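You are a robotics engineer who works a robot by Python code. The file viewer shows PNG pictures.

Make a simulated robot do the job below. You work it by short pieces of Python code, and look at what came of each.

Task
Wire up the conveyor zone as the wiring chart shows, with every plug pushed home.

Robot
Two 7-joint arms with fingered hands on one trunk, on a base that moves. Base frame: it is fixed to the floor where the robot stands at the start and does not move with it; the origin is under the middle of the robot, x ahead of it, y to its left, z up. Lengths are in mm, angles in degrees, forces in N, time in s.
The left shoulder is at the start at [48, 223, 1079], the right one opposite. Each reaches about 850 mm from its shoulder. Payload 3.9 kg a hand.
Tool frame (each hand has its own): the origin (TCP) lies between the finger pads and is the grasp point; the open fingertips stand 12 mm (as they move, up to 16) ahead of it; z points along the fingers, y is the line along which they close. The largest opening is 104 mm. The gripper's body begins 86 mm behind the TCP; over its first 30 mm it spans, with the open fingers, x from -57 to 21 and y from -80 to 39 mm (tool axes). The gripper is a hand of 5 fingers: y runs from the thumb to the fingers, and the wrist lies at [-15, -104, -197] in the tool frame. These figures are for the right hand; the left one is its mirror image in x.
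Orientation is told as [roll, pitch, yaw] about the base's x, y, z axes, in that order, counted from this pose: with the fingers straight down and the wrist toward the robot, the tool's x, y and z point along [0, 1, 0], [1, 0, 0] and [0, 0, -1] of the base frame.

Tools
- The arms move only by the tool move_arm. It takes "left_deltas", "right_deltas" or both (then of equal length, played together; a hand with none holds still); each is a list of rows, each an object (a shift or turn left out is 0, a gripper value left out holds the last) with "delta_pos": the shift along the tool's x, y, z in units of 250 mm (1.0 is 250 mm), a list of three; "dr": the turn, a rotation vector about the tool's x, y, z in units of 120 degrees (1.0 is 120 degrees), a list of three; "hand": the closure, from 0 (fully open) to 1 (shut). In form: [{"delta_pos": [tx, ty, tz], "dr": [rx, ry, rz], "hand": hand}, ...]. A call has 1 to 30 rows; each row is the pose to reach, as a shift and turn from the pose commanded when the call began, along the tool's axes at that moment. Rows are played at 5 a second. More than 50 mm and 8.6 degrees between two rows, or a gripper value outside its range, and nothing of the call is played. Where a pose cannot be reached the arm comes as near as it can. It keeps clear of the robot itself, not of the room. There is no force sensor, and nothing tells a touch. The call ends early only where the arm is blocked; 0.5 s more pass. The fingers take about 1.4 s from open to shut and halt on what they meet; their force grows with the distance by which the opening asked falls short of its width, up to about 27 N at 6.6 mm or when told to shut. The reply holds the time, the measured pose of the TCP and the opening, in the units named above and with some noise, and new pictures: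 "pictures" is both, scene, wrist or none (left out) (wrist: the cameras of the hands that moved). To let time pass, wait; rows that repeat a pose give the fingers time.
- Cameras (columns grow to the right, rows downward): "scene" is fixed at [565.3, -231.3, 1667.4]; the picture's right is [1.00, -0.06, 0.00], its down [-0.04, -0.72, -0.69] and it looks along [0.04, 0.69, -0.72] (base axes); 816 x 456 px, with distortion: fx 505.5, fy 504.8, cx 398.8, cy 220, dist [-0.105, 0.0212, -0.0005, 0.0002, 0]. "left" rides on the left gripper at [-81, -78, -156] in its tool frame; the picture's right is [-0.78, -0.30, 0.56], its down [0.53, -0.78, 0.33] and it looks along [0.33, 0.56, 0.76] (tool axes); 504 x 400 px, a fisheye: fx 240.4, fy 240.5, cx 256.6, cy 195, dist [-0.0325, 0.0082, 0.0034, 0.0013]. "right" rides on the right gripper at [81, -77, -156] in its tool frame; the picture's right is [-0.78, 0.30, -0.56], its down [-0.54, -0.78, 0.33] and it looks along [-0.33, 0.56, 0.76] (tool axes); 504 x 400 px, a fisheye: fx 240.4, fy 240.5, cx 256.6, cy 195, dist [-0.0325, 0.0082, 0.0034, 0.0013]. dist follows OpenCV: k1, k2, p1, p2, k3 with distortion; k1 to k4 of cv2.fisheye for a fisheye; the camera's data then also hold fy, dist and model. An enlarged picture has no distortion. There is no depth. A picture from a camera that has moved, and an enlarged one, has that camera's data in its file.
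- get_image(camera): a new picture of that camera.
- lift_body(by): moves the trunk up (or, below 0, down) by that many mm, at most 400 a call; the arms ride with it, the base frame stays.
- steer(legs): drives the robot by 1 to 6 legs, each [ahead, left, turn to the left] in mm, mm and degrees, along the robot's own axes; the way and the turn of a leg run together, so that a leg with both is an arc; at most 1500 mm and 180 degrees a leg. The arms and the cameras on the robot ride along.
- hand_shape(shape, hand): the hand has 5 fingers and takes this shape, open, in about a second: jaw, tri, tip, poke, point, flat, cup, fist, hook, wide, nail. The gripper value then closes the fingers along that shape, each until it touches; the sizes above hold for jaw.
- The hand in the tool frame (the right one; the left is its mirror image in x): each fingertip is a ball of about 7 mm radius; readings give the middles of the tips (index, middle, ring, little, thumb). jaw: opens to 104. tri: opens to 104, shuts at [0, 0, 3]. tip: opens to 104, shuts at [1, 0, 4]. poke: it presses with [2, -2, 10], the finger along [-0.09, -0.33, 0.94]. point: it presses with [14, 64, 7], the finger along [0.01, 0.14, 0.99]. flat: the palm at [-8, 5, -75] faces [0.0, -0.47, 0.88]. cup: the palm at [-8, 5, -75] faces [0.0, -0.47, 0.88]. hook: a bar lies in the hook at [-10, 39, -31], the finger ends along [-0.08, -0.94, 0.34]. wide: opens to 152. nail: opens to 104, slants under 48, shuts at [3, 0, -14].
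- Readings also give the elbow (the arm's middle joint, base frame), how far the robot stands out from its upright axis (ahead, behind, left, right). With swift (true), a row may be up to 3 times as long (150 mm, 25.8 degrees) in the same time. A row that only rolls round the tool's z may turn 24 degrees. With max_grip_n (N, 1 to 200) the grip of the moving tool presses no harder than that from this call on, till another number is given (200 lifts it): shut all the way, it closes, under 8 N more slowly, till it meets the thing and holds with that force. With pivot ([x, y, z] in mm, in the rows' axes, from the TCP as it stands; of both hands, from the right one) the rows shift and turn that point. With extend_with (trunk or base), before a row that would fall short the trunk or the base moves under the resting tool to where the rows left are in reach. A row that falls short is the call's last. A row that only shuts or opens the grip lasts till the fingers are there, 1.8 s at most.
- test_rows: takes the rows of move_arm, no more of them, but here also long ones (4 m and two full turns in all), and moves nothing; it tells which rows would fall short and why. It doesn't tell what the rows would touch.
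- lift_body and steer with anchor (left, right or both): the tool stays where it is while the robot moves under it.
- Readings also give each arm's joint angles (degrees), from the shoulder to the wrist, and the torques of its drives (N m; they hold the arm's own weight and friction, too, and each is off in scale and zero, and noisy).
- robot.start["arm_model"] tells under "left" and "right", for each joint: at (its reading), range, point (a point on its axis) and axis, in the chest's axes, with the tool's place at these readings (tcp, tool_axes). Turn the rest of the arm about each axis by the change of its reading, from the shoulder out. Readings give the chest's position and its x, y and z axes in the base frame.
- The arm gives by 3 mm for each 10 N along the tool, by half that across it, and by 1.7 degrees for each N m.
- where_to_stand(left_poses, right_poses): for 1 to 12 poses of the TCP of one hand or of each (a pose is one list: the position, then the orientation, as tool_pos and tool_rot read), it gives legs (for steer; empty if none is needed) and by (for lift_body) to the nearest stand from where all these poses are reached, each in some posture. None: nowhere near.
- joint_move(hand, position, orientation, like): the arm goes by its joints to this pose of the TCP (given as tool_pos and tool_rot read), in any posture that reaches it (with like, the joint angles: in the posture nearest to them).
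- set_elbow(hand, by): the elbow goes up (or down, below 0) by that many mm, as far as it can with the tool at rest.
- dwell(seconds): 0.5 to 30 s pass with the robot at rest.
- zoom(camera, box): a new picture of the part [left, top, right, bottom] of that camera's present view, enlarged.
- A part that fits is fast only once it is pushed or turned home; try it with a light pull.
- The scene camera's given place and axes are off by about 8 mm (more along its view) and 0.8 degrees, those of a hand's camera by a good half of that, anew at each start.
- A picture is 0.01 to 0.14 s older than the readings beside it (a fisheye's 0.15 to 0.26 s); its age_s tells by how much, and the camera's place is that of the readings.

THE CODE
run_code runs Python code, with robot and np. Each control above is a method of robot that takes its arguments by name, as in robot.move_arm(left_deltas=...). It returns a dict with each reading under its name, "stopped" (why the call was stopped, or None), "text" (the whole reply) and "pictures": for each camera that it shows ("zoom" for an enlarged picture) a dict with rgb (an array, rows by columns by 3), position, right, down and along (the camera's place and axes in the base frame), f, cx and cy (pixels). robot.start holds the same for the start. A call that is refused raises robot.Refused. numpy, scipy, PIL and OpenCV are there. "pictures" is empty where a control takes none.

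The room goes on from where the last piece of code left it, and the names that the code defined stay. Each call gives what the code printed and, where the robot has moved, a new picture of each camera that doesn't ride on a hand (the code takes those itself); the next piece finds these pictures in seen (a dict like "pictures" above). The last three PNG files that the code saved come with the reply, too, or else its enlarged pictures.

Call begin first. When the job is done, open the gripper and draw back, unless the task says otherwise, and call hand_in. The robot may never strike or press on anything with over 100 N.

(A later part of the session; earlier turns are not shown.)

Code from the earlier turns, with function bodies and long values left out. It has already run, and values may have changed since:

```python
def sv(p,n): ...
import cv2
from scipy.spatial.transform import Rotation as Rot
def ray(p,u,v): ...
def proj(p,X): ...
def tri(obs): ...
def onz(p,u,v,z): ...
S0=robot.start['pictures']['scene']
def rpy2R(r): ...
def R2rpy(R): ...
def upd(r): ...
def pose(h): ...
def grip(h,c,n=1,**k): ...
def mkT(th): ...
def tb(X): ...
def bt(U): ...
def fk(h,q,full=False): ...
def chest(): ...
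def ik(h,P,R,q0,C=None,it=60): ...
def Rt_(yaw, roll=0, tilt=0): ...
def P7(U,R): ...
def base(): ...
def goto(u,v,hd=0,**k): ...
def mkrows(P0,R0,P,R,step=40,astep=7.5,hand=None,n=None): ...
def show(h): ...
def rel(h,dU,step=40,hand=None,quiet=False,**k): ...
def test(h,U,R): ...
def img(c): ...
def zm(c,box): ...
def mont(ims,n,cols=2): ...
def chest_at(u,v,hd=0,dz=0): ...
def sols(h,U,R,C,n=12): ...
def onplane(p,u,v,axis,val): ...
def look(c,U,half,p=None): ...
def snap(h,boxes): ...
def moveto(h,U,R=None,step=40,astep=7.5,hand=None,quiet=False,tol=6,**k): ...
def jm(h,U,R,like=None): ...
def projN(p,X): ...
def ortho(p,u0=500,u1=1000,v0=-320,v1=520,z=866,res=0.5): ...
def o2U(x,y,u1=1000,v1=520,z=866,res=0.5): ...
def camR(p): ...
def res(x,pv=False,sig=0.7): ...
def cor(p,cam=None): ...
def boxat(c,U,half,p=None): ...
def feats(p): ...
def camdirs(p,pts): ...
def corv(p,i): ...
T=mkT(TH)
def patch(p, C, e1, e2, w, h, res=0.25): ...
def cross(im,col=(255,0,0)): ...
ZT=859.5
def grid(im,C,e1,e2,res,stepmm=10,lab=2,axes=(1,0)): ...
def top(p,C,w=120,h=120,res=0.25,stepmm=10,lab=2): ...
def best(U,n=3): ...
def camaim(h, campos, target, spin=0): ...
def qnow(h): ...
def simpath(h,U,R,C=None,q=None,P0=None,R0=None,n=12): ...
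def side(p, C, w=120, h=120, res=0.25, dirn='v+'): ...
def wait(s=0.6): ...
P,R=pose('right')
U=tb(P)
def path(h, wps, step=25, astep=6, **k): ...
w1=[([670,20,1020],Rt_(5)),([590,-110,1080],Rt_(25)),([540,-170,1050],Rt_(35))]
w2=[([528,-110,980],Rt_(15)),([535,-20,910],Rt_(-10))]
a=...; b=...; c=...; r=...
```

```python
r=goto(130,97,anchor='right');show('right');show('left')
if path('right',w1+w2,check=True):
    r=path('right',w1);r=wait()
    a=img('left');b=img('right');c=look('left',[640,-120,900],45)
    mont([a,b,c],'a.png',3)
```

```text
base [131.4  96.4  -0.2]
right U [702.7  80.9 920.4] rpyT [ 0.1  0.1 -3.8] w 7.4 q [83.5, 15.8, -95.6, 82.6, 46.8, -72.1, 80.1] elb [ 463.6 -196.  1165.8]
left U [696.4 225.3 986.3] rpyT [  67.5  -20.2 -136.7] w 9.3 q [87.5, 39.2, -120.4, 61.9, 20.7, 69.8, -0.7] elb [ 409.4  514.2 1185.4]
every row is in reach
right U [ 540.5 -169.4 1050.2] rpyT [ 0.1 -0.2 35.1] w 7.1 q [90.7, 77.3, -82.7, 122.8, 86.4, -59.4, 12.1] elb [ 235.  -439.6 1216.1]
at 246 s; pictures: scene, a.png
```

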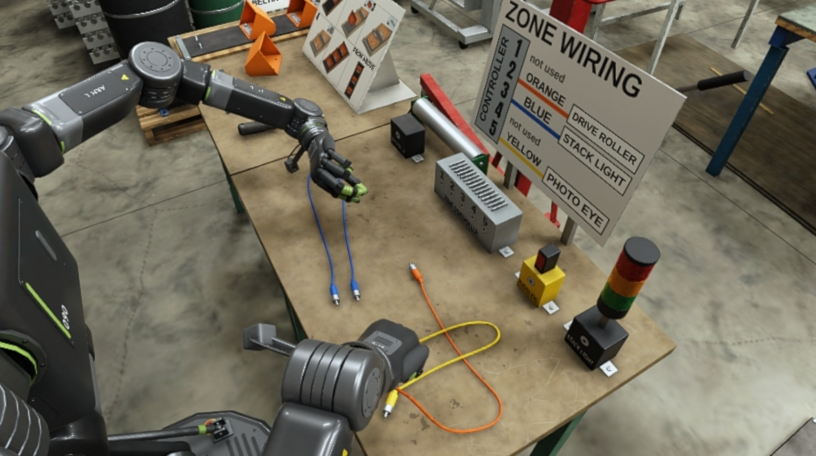

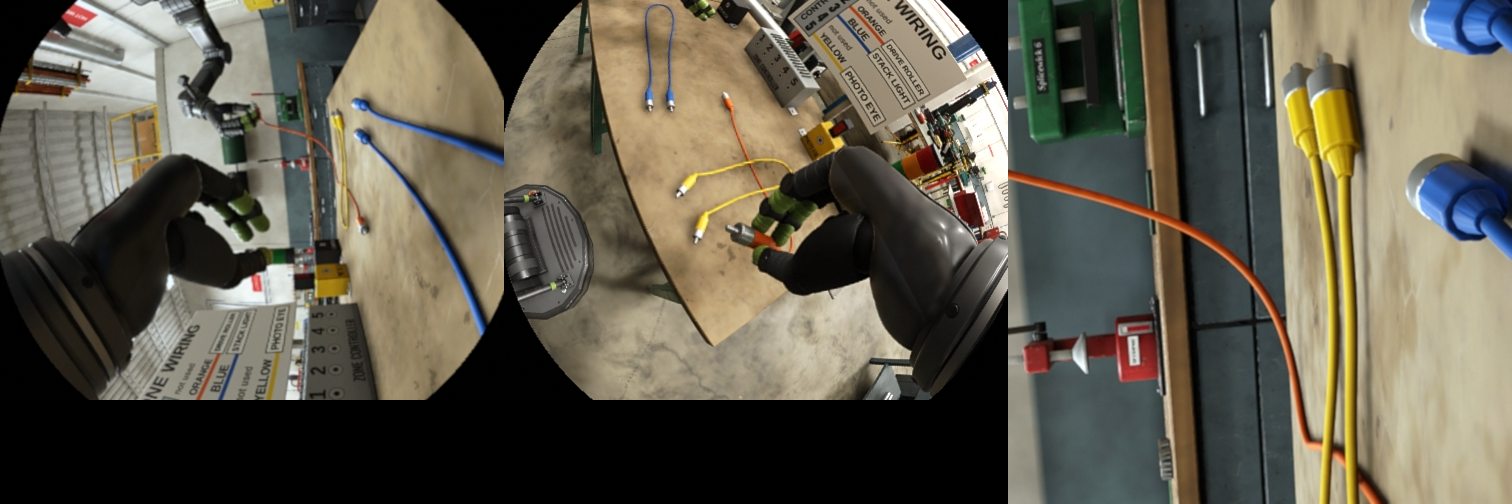

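```python
a=cor(look('right',[640,-60,865],100));s=cor(look('scene',[660,-100,865],95))
r=wait(2)
b=cor(look('right',[640,-60,865],100))
mont([top(x,[690,-80,864],440,440,0.9,20,2) for x in (a,b,s)],'a.png',3)
```

```text
at 253 s; pictures: scene, a.png
```

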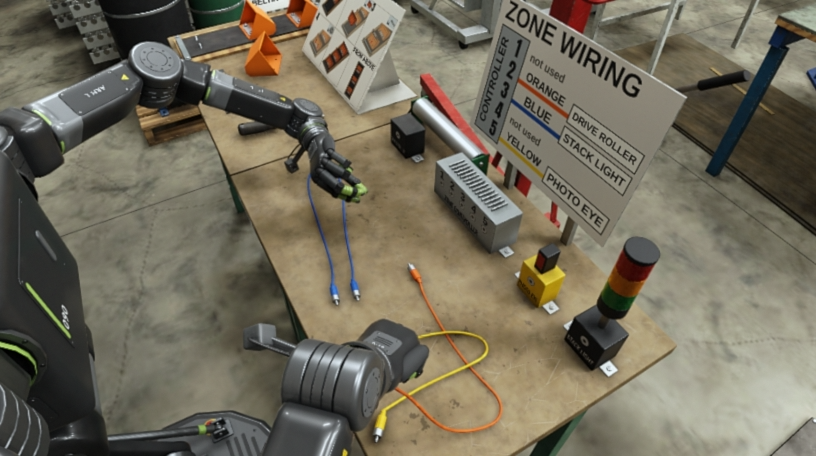

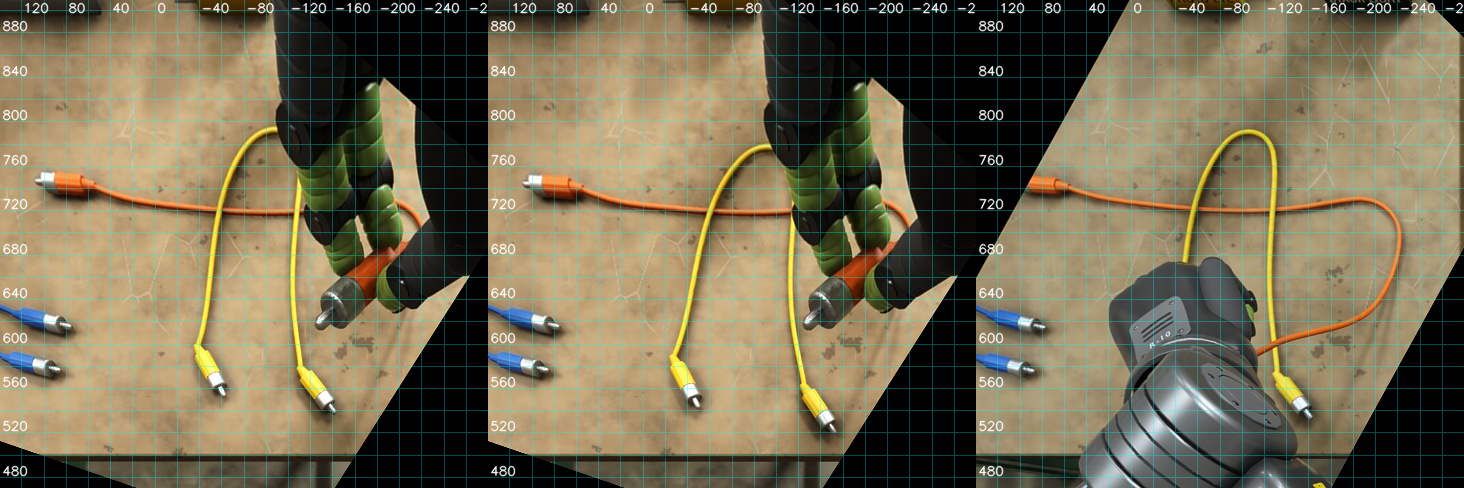

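```python
r=path('right',[([660,-80,910],Rt_(15)),([668,-78,880],Rt_(15)),([672,-78,872],Rt_(15)),([700,-79,872],Rt_(15)),([730,-80,872],Rt_(15)),([760,-81,872],Rt_(15)),([790,-82,872],Rt_(15)),([815,-83,872],Rt_(15))],step=45)
a=img('right');b=img('left');mont([a,b],'a.png')
```

```text
right U [815.7 -83.7 871.6] rpyT [-0.4  0.1 15. ] w 0.0 q [77.0, 23.9, -89.1, 50.2, 72.1, -42.3, 17.6] elb [ 445.5 -238.8 1137.2]
at 259 s; pictures: scene, a.png
```

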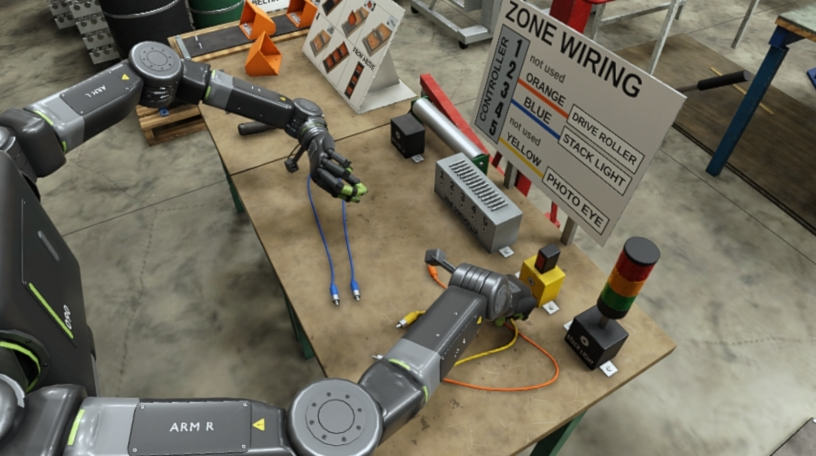

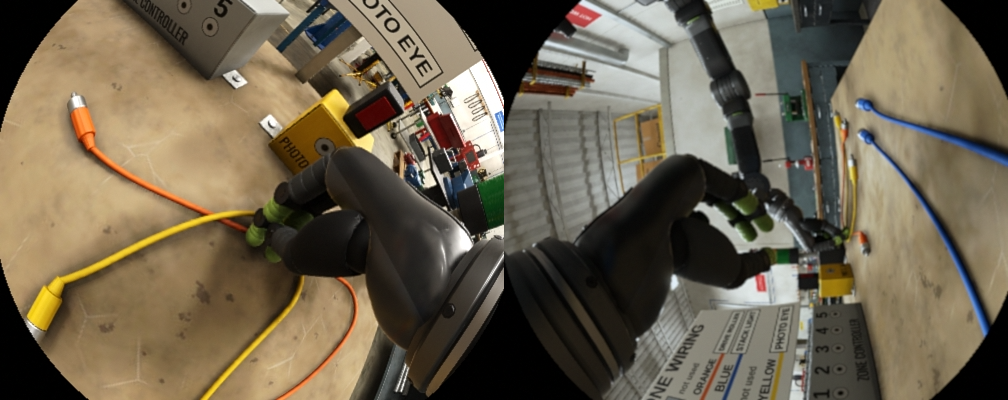

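```python
a=cor(look('left',[620,-60,865],30));b=cor(look('right',[640,-80,865],70));s=cor(look('scene',[660,-80,865],80))
mont([np.rot90(a['rgb'],-1),b,top(s,[700,-60,864],440,440,0.9,20,2)],'a.png',3)
```

```text
at 259 s; pictures: a.png
```

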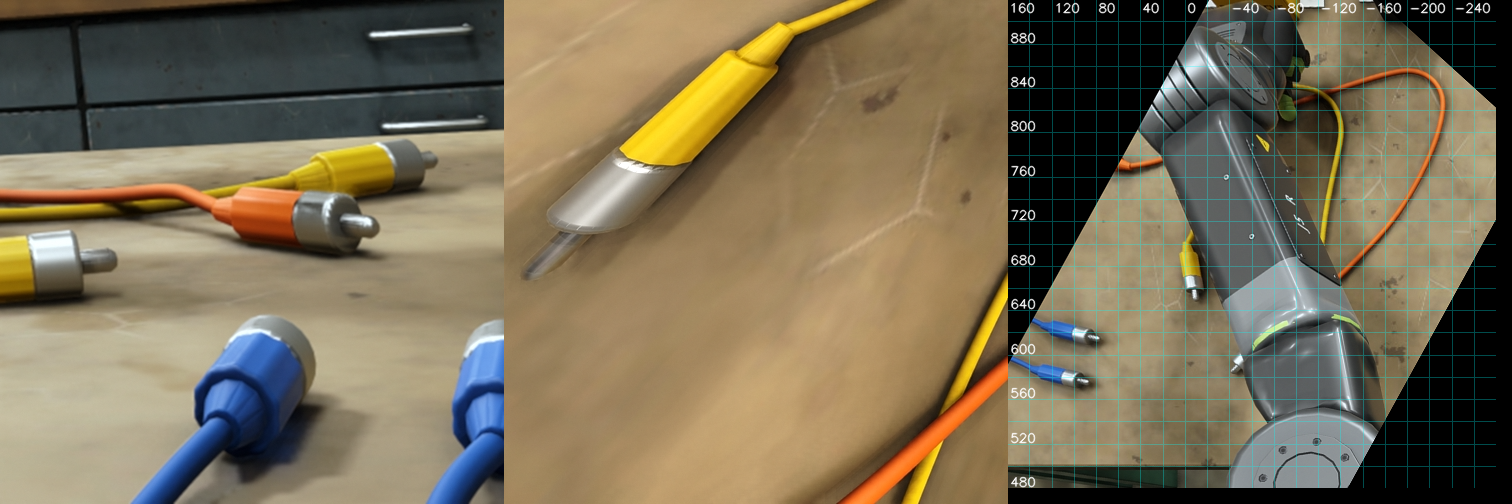

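```python
r=rel('right',[-12,0,0],step=6,quiet=True)
r=rel('right',[-8,0,45],step=12)
r=wait()
a=cor(look('right',[730,-60,865],100));la=cor(look('left',[620,-60,865],30))
r=wait(2)
b=cor(look('right',[730,-60,865],100));lb=cor(look('left',[620,-60,865],30))
mont([top(x,[740,-60,864],360,360,0.72,20,2) for x in (a,b)]+[np.rot90(x['rgb'],-1) for x in (la,lb)],'a.png',2)
```

```text
right U [797.1 -84.3 916.6] rpyT [-0.5  0.1 15. ] w 0.0 q [81.6, 29.7, -90.6, 62.7, 69.8, -47.1, 25.2] elb [ 437.7 -271.3 1162.4]
at 267 s; pictures: scene, a.png
```

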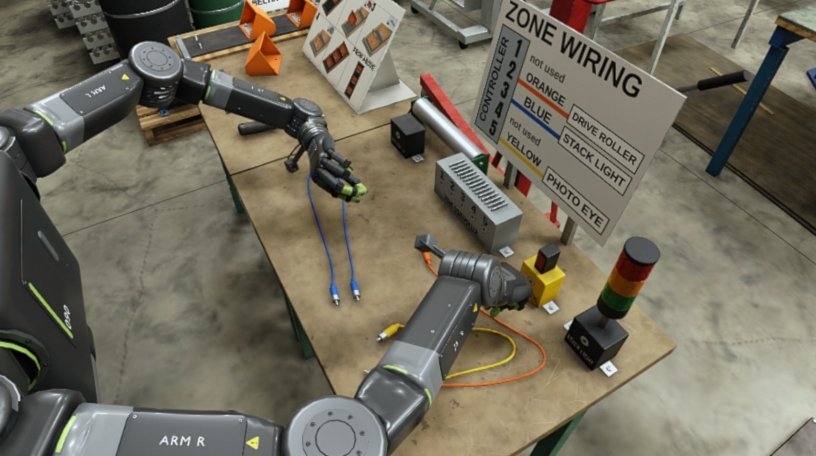

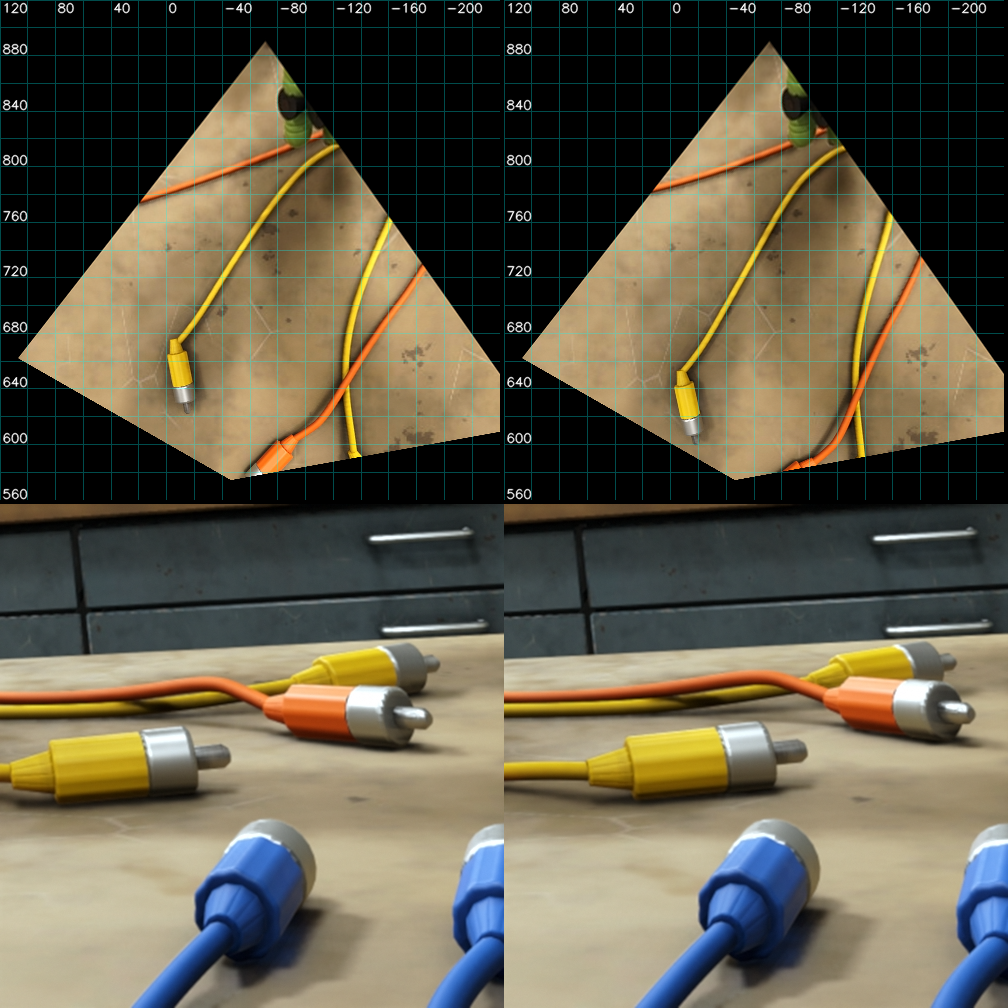

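```python
Rp=Rt_(15)
r=path('right',[([755,-105,905],Rp),([748,-106,882],Rp),([748,-106,871.5],Rp),([785,-120,871.5],Rp),([822,-140,871.5],Rp)],step=30)
print(r['clock'])
r=wait(0.5)
a=cor(look('right',[700,-70,865],110));la=cor(look('left',[640,-60,865],40))
mont([top(a,[740,-60,864],360,360,0.72,20,2),np.rot90(la['rgb'],-1)],'a.png',2)
print(r['clock'])
```

```text
right U [ 819.5 -138.6  869.4] rpyT [ 0.4  0.1 15. ] w 0.0 q [76.6, 27.8, -87.7, 47.1, 79.9, -41.2, 6.7] elb [ 435.5 -261.6 1135.1]
270.0
270.7
at 271 s; pictures: scene, a.png
```

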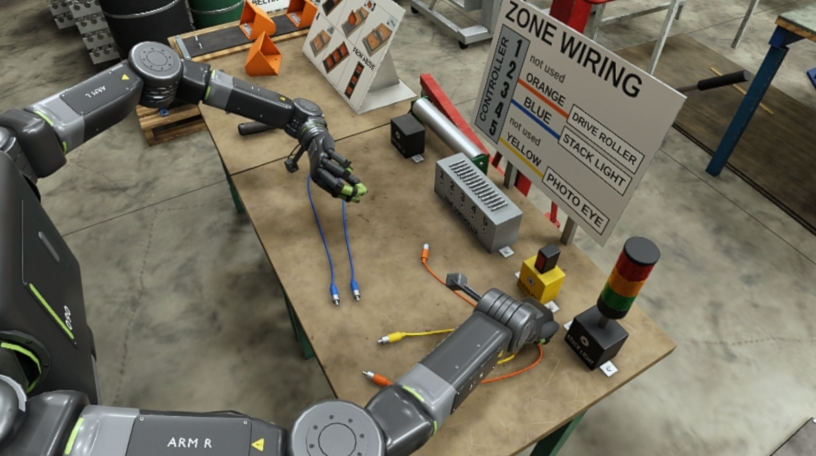

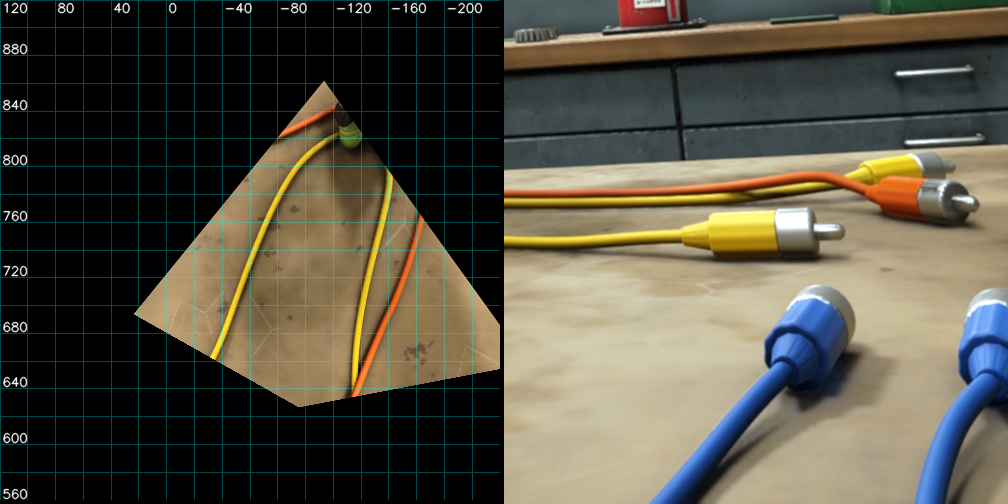

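```python
w=[([520,200,1040],Rt_(-145))]
print(simpath('left',*w[0]))
ok=path('left',w,check=True)
C2=chest();C2=(C2[0]+bt([184,0,0]),C2[1])
q,_,_=simpath('left',*w[0])
print(simpath('left',[555,-50,880],Rt_(205),C2,q,bt([704,200,1040]),Rt_(-145)))
q2=simpath('left',[555,-50,880],Rt_(205),C2,q,bt([704,200,1040]),Rt_(-145))[0]
print(simpath('left',[860,442,915],Rt_(90),C2,q2,bt([555,-50,880]),Rt_(205)))
# chart plane
for px in [(687,97),(603,245),(470,138)]:
    print(onplane(cor(S0,'scene'),*px,0,1010),onplane(cor(S0,'scene'),*px,0,1040))
print('post',tb(onz(cor(S0,'scene'),567,243,ZT)),tb(onz(cor(S0,'scene'),509,188,ZT)))
```

```text
(array([ 105.4,   33.6, -105.4,   90.7,  -40.9,   84.2,   85.4]), np.float64(6.114503354512966e-13), array([ 425.2,  481.9, 1272.4]))
every row is in reach
(array([  80.3,   -3.7, -102. ,   87. ,  -64.2,   64. ,  105.8]), np.float64(7.130776292338091e-13), array([ 651.7,  276.4, 1142.5]))
(array([  98.1,   34.7, -120.5,   75.9, -105.8,   90.3,  -46.8]), np.float64(6.451030212772799e-13), array([ 611.4,  489.1, 1231.6]))
[1010.  -140.5 1314. ] [1040.  -125.3 1296.6]
[1010.  -112.8  994.1] [1040.   -96.1  960.6]
[1010.   296.4  956.9] [1040.   333.7  921.5]
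post [1066.    -3.2  859.5] [1062.9  195.   859.5]
at 271 s; pictures: scene
```

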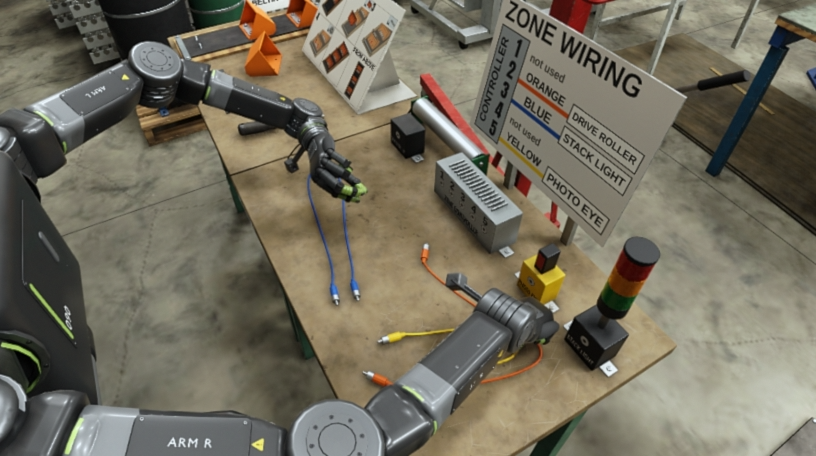

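```python
r=path('left',w,step=45,astep=8.3);print(r['clock'])
r=goto(315,100,anchor='right');print(r['clock']);show('right');show('left')
a=cor(look('left',[640,-40,865],80));s=cor(look('scene',[680,-40,865],90))
mont([top(x,[700,-40,864],440,440,0.8,20,2) for x in (a,s)],'a.png',2)
```

```text
left U [ 521.6  199.  1041.7] rpyT [  -0.2    0.1 -144.6] w 9.3 q [119.3, 27.3, -126.2, 90.5, -25.7, 76.2, 74.1] elb [ 413.3  456.1 1338.3]
273.4
base [313.3 100.4  -0.2]
277.8
right U [ 816.4 -140.2  870.4] rpyT [ 0.4  0.1 14.9] w 0.0 q [74.3, 57.1, -94.2, 103.7, 49.1, -45.8, 48.1] elb [ 512.2 -389.9 1152.3]
left U [ 701.5  199.6 1042.7] rpyT [  -0.2    0.1 -144.7] w 9.3 q [118.9, 27.3, -126.4, 90.6, -25.8, 75.9, 74.0] elb [ 598.6  457.3 1340.6]
at 278 s; pictures: scene, a.png
```

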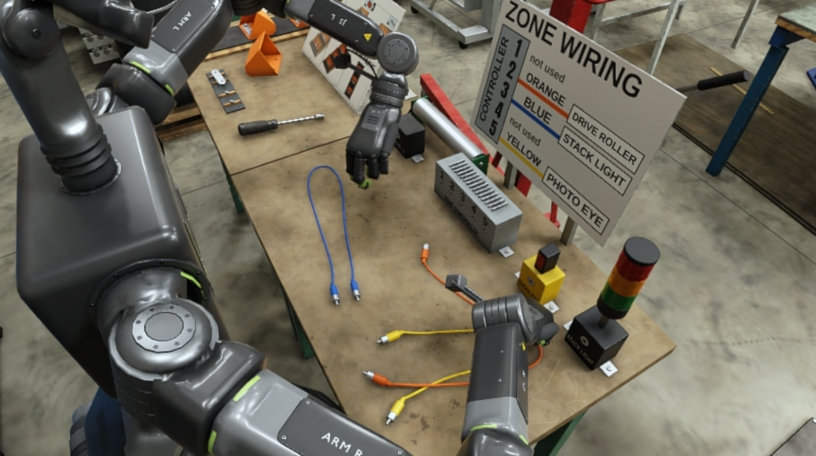

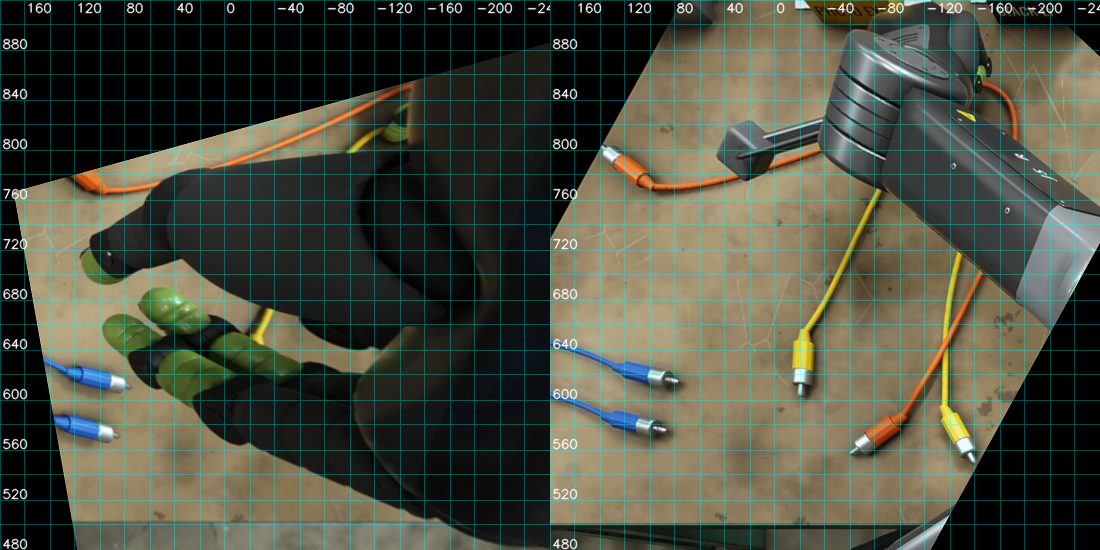

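```python
w=[([818,-140,871.3],Rt_(85))]
assert path('right',w,check=True)
r=path('right',w,astep=12)
w=[([600,-40,980],Rt_(216)),([574,-87,900],Rt_(216))]
assert path('left',w,check=True)
r=path('left',w,step=35);r=grip('left',0.73,3);print(r['left_width'],r['left_fingertips'],r['clock'])
r=wait(0.5)
a=cor(look('left',[574,-80,867],45));s=cor(look('scene',[574,-80,867],30))
mont([top(x,[574,-85,867],120,120,0.22) for x in (a,s)]+[img('right')],'a.png',3)
```

```text
every row is in reach
right U [ 819.9 -140.5  871.3] rpyT [-0.2 -0.3 84.9] w 0.0 q [73.8, 48.6, -87.7, 73.7, 118.4, -60.7, -73.0] elb [ 550.  -356.2 1141.9]
every row is in reach
left U [574.5 -87.5 900.9] rpyT [  -0.2   -0.1 -144.3] w 9.3 q [90.6, -9.6, -109.8, 80.9, -49.5, 53.1, 107.4] elb [ 650.1  248.5 1197.9]
26.3 [[-8.2, 20.6, 3.6], [9.3, 20.8, 4.2], [24.5, -6.8, -55.2], [36.0, -8.0, -61.7], [0.0, -21.8, 3.4]] 284.5
at 285 s; pictures: scene, a.png
```

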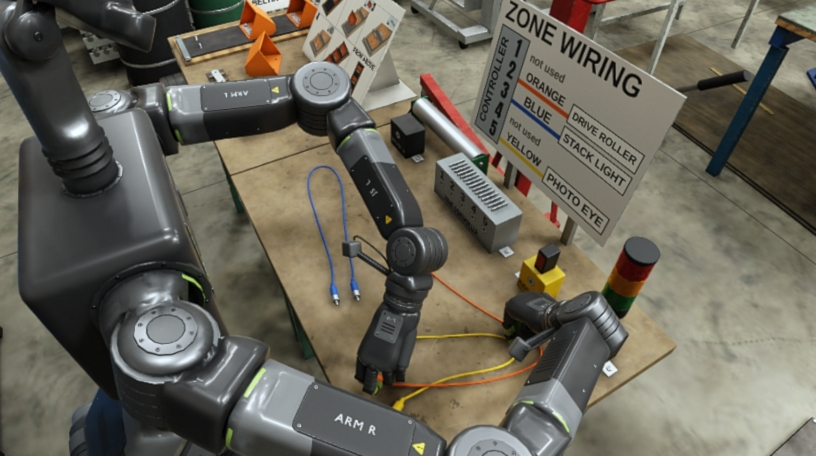

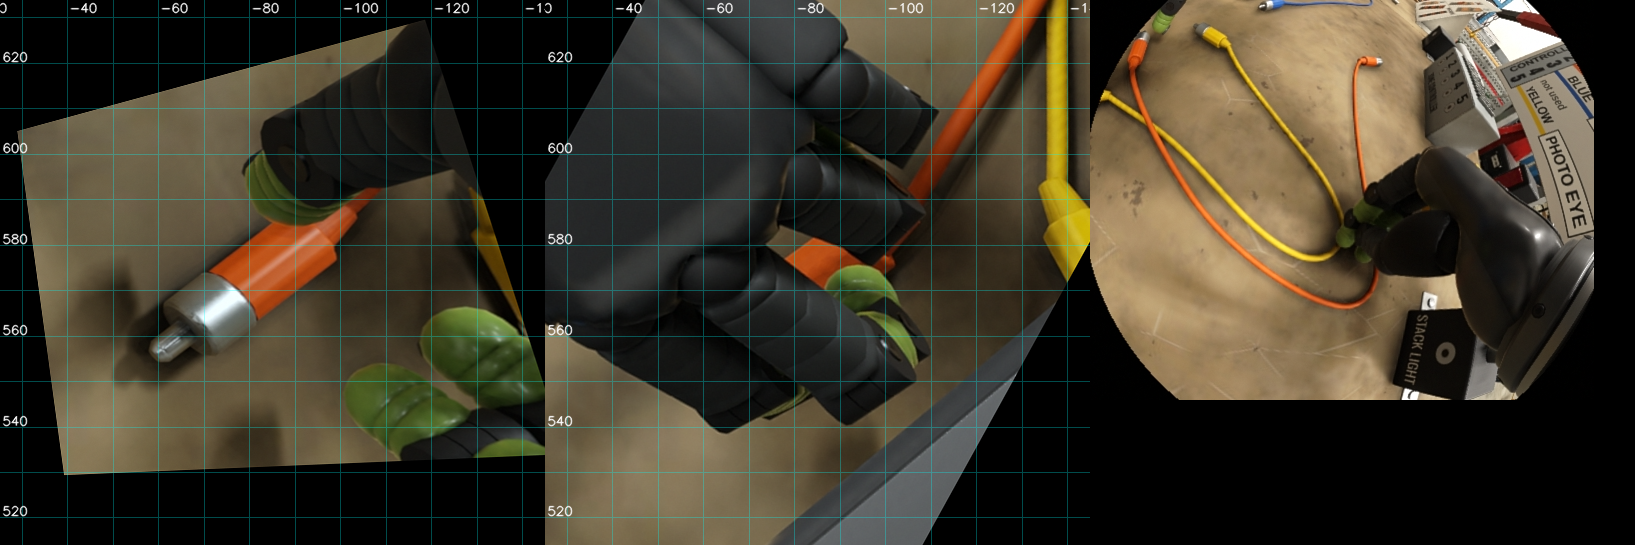

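```python
def toolview(p,h,z=4.5,w=80,hh=60,res=0.14):
    # picture rectified on the tool's plane z, pin to the right; labels: a = along pin, y = toward fingers
    P,R=p['tool'];s=1 if h=='right' else -1
    ex=tb(R[:,0])*s;ey=tb(R[:,1]);C=tb(P+R@np.array([10*s,0,z]))
    return grid(patch(p,C,ex,-ey,w,hh,res),[10,0,0],[1,0,0],[0,-1,0],res,5,2,(0,1))
r=moveto('left',[573.7,-83.6,881],Rt_(216),step=10)
P,R=pose('left');r=rel('left',np.array([573.7,-83.6,869.3])-tb(P),step=4)
r=grip('left',1.0,1);r=wait(0.5);show('left');print(r['left_fingertips'])
a=cor(look('left',tb(pose('left')[0])+[-6,8,-4],42))
r=rel('left',[0,0,30],step=8);r=wait(0.5);print(r['left_fingertips'],r['clock'])
b=cor(look('left',tb(pose('left')[0])+[-6,8,-4],42))
c=cor(look('right',tb(pose('left')[0])+[-6,8,-4],30))
mont([toolview(a,'left'),toolview(b,'left'),c],'a.png',3)
```

```text
left U [573.2 -83.  879.9] rpyT [   0.2    0.1 -143.9] w 26.3 q [85.6, -8.0, -107.9, 81.3, -56.7, 53.8, 109.9] elb [ 647.1  257.6 1172.8]
left U [573.8 -83.8 871.6] rpyT [   0.2    0.2 -143.8] w 27.1 q [81.1, -7.5, -104.5, 80.2, -62.6, 56.8, 111.4] elb [ 646.1  261.5 1152.5]
left U [573.9 -83.8 871. ] rpyT [   0.2    0.  -143.9] w 9.8 q [81.0, -7.4, -104.5, 80.1, -62.6, 56.8, 111.2] elb [ 646.8  263.2 1148. ]
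[[-9.0, 9.8, 4.3], [8.3, 10.4, 3.2], [25.6, -6.7, -58.1], [35.7, -8.2, -65.0], [0.5, -12.3, 1.2]]
left U [572.4 -83.5 899.6] rpyT [   0.2    0.1 -143.9] w 6.4 q [79.6, -6.0, -97.5, 82.5, -67.7, 62.5, 116.0] elb [ 645.6  269.3 1145.6]
[[-11.8, 8.1, 4.4], [9.9, 9.4, 2.7], [25.1, -3.8, -65.8], [37.2, -4.9, -68.8], [1.6, -12.5, 2.1]] 290.4
at 290 s; pictures: scene, a.png
```

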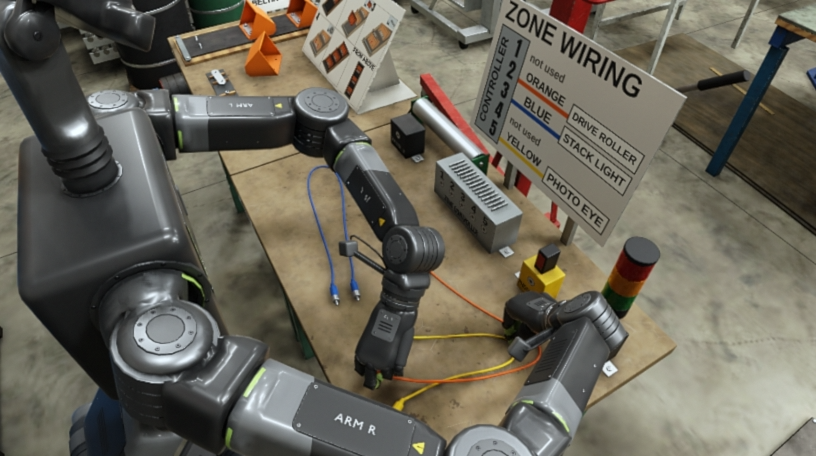

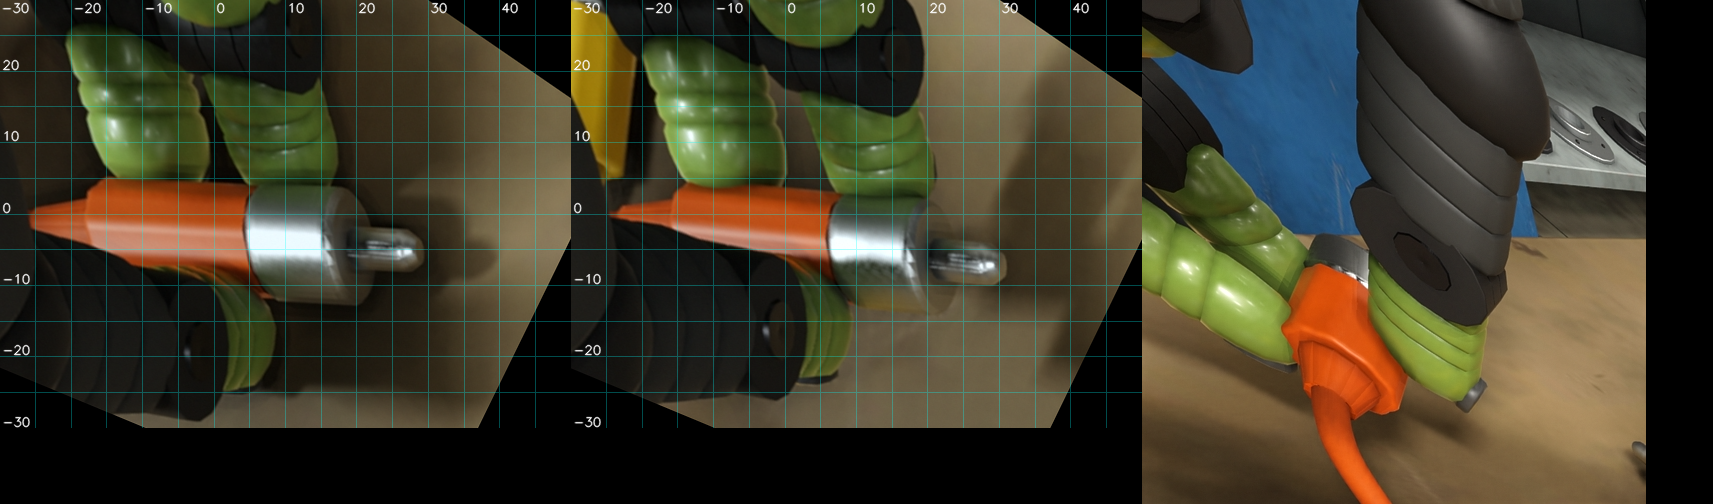

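```python
wl=[([610,-70,990],Rt_(205)),([680,-10,1080],Rt_(180)),([740,150,1090],Rt_(150)),([770,330,1040],Rt_(120)),([790,430,970],Rt_(90))]
print(path('left',wl,check=True))
wr=[([812,-136,880],Rt_(85)),([805,-140,930],Rt_(85)),([790,-250,945],Rt_(85))]
print(path('right',wr,check=True))
```

```text
every row is in reach
True
every row is in reach
True
at 290 s; pictures: scene
```

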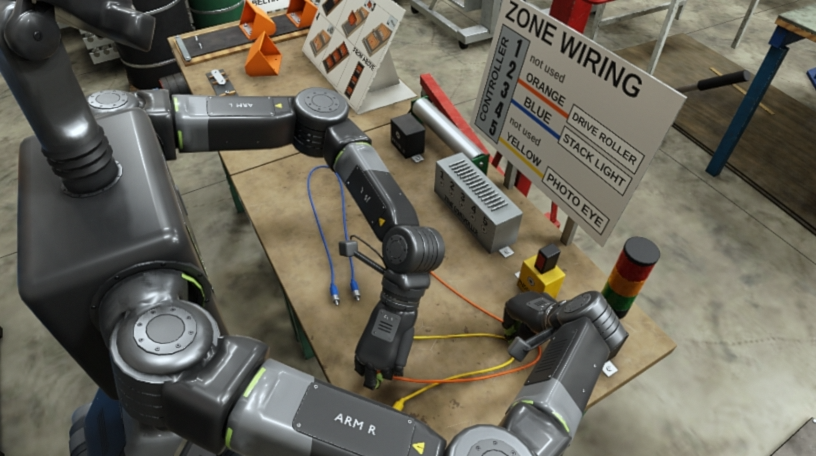

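```python
r=grip('left',1.0,1,max_grip_n=14)
r=path('right',wr,step=35);print(r['clock'])
r=path('left',wl,step=30,astep=7);print(r['clock'],r['left_fingertips'])
r=wait(0.5)
s=cor(look('scene',[700,60,865],125));a=cor(look('right',[700,-100,865],100))
b=cor(look('left',tb(pose('left')[0])+[10,0,-4],42))
mont([top(x,[700,60,864],600,440,1.1,20,2) for x in (s,a)]+[toolview(b,'left')],'a.png',3)
```

```text
right U [ 791.5 -250.4  944.2] rpyT [ 0.1  0.1 85.2] w 0.0 q [80.5, 61.0, -85.8, 74.3, 122.7, -74.5, -79.2] elb [ 499.9 -401.5 1178.3]
293.7
left U [789.6 433.2 972.1] rpyT [ 0.2  0.3 90.1] w 7.8 q [113.3, 40.1, -129.7, 97.4, -98.3, 92.8, -37.0] elb [ 573.2  522.3 1297.3]
299.8 [[-8.8, 9.3, 4.5], [8.2, 9.7, 3.4], [25.1, -3.8, -65.8], [37.4, -5.5, -71.1], [-0.7, -13.0, 2.6]]
at 302 s; pictures: scene, a.png
```

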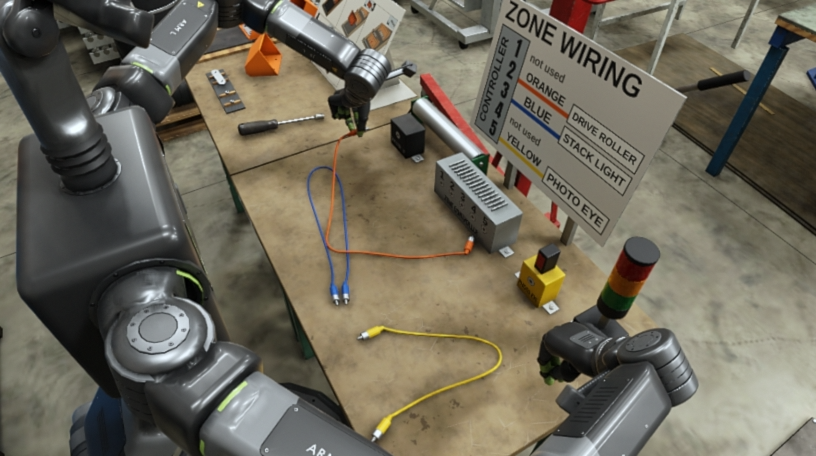

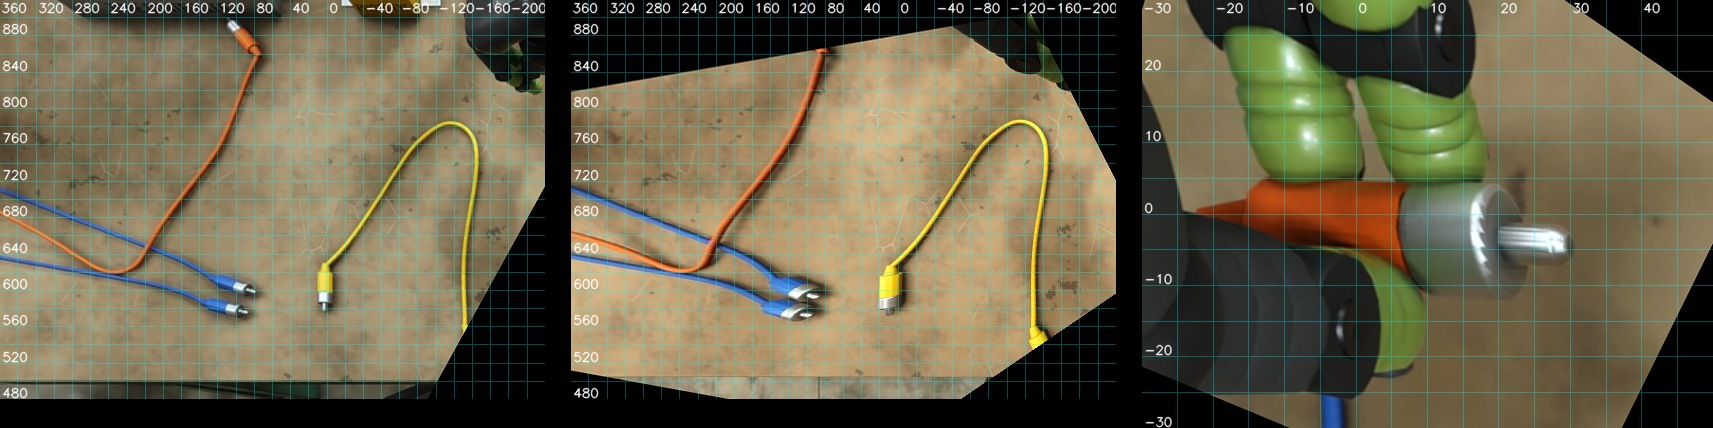

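```python
Rp=Rt_(85)
r=path('right',[([735,-104,915],Rp),([728,-102,884],Rp),([728,-102,871.3],Rp),([780,-115,871.3],Rp),([838,-150,871.3],Rp)],step=38)
r=wait(0.5);print(r['clock'])
s=cor(look('scene',[700,100,865],135))
P=tb(pose('left')[0]);a=cor(look('scene',P+[15,0,-4],38));b=cor(look('right',P+[15,0,-4],16));c=cor(look('left',P+[15,0,-4],42))
mont([top(s,[700,140,864],760,440,0.95,20,2),a,b,c],'a.png',2)
```

```text
right U [ 836.7 -148.5  871.1] rpyT [ 0.1  0.1 85.2] w 0.0 q [74.2, 45.2, -87.1, 66.2, 119.4, -64.2, -76.5] elb [ 561.4 -343.1 1141.8]
307.4
at 307 s; pictures: scene, a.png
```

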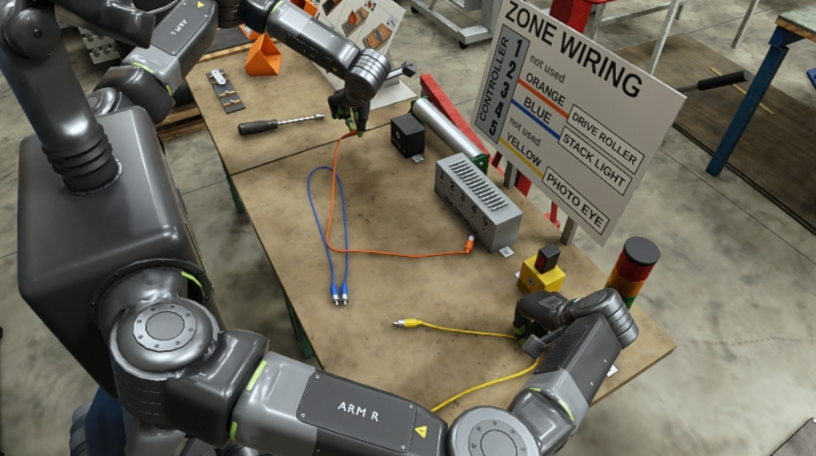

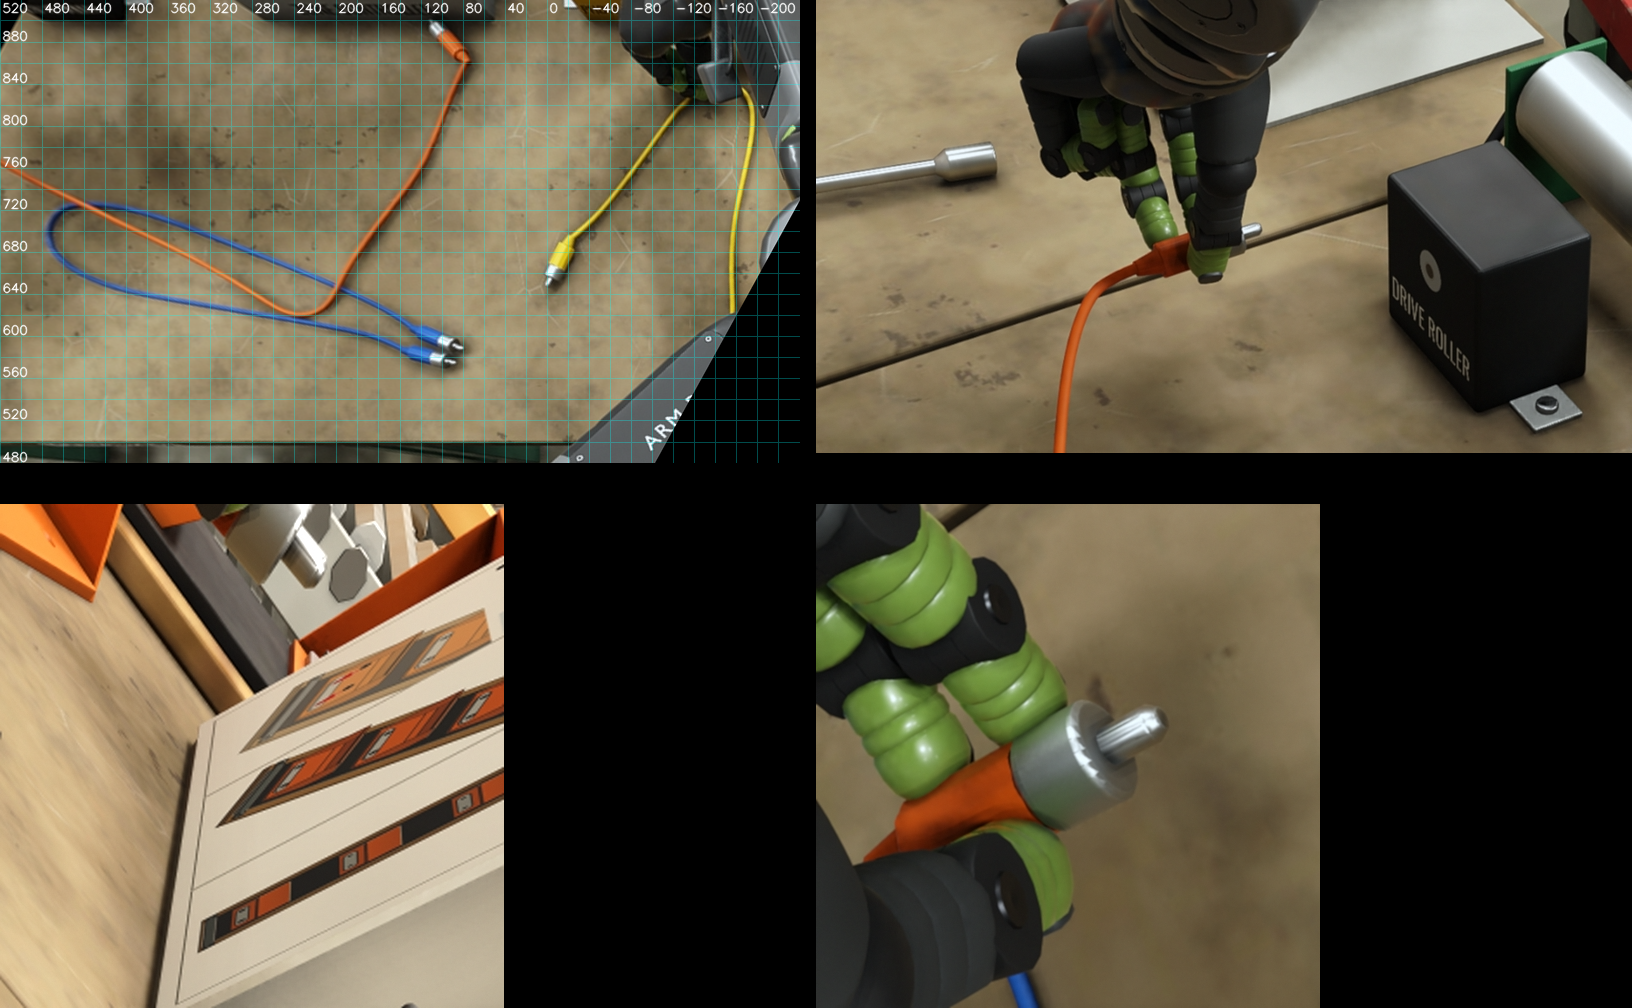

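```python
r=moveto('left',[855,445,914.5],Rt_(90),step=20);r=wait(0.8);show('left');print(r['left_fingertips'],r['clock'])
def plugwire(im,p,tip,d,col=(0,255,255)):
    im=im.copy();d=np.array(d,float)/np.linalg.norm(d);e1=np.cross(d,[0,0,1]);e1/=np.linalg.norm(e1);e2=np.cross(d,e1)
    th=np.linspace(0,2*np.pi,25)
    for s,rad in [(2.25,2.25),(9,6.75),(21,7.2),(43,7.2),(53,2.6)]:
        X=np.array(tip)-d*s+rad*(np.cos(th)[:,None]*e1+np.sin(th)[:,None]*e2)
        cv2.polylines(im,[np.round(projN(p,X@T.T)*16).astype(np.int32)],False,col,1,cv2.LINE_AA,4)
    cv2.polylines(im,[np.round(projN(p,np.array([tip,np.array(tip)-53*d])@T.T)*16).astype(np.int32)],False,(255,0,255),1,cv2.LINE_AA,4)
    return im
def sockwire(im,p,S,col=(255,0,0)):
    im=im.copy();th=np.linspace(0,2*np.pi,33)
    for rad in (2.9,9):
        X=np.array(S)+rad*np.stack([0*th,np.cos(th),np.sin(th)],1)
        cv2.polylines(im,[np.round(projN(p,X@T.T)*16).astype(np.int32)],False,col,1,cv2.LINE_AA,4)
    return im
def crop(p,U,mm=80,n=600):
    # re-centred, upright virtual pinhole view of picture p, mm wide at U
    X=bt(U);d=X-p['position'];D=np.linalg.norm(d);d/=D
    up=np.array([0,0,1.]) if abs(d[2])<0.72 else bt([1,0,0])
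    rt=np.cross(d,up);rt/=np.linalg.norm(rt);dn=np.cross(d,rt);f=n*D/mm
    q=dict(position=p['position'],right=rt,down=dn,along=d,f=f,cx=(n-1)/2,cy=(n-1)/2)
    g=(np.arange(n)-(n-1)/2)/f;Xg,Yg=np.meshgrid(g,g)
    px=np.nan_to_num(projN(p,p['position']+100*(d+Xg[...,None]*rt+Yg[...,None]*dn)),nan=-10).astype(np.float32)
    q['rgb']=cv2.remap(p['rgb'],px[...,0],px[...,1],cv2.INTER_CUBIC);q['tool']=p.get('tool');return q
def views(U,cams,mm=90,n=600):
    out=[]
    for c in cams:
        p=img(c);D=np.linalg.norm(bt(U)-p['position']);half=max(0.62*mm/D*p['f'],14)
        out.append(crop(cor(look(c,U,half,p)),U,mm,n))
    return out
def ticks(im):
    im=im.copy();H,W=im.shape[:2]
    for k in range(0,W,50): cv2.line(im,(k,0),(k,7),(255,255,255),1);cv2.putText(im,str(k),(k+2,18),0,0.35,(255,255,255),1,cv2.LINE_AA)
    for k in range(50,H,50): cv2.line(im,(0,k),(7,k),(255,255,255),1);cv2.putText(im,str(k),(9,k+4),0,0.35,(255,255,255),1,cv2.LINE_AA)
    return im
V=views([870,442,910],['left','scene','right'])
mont([ticks(v['rgb']) for v in V],'a.png',3)
```

```text
left U [854.7 444.3 912.7] rpyT [ 0.2 -0.2 90.3] w 8.0 q [100.6, 33.0, -126.2, 76.5, -102.1, 87.5, -45.0] elb [ 611.1  489.4 1245.6]
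left U [855.  444.4 912.5] rpyT [ 0.1 -0.2 90.3] w 8.8 q [100.5, 32.9, -126.2, 76.5, -102.1, 87.4, -44.9] elb [ 611.1  489.4 1245.6]
[[-10.1, 10.4, 3.3], [9.3, 11.0, 3.9], [25.1, -3.8, -65.8], [37.4, -5.5, -71.1], [-0.3, -12.9, 2.5]] 309.8
at 312 s; pictures: scene, a.png
```

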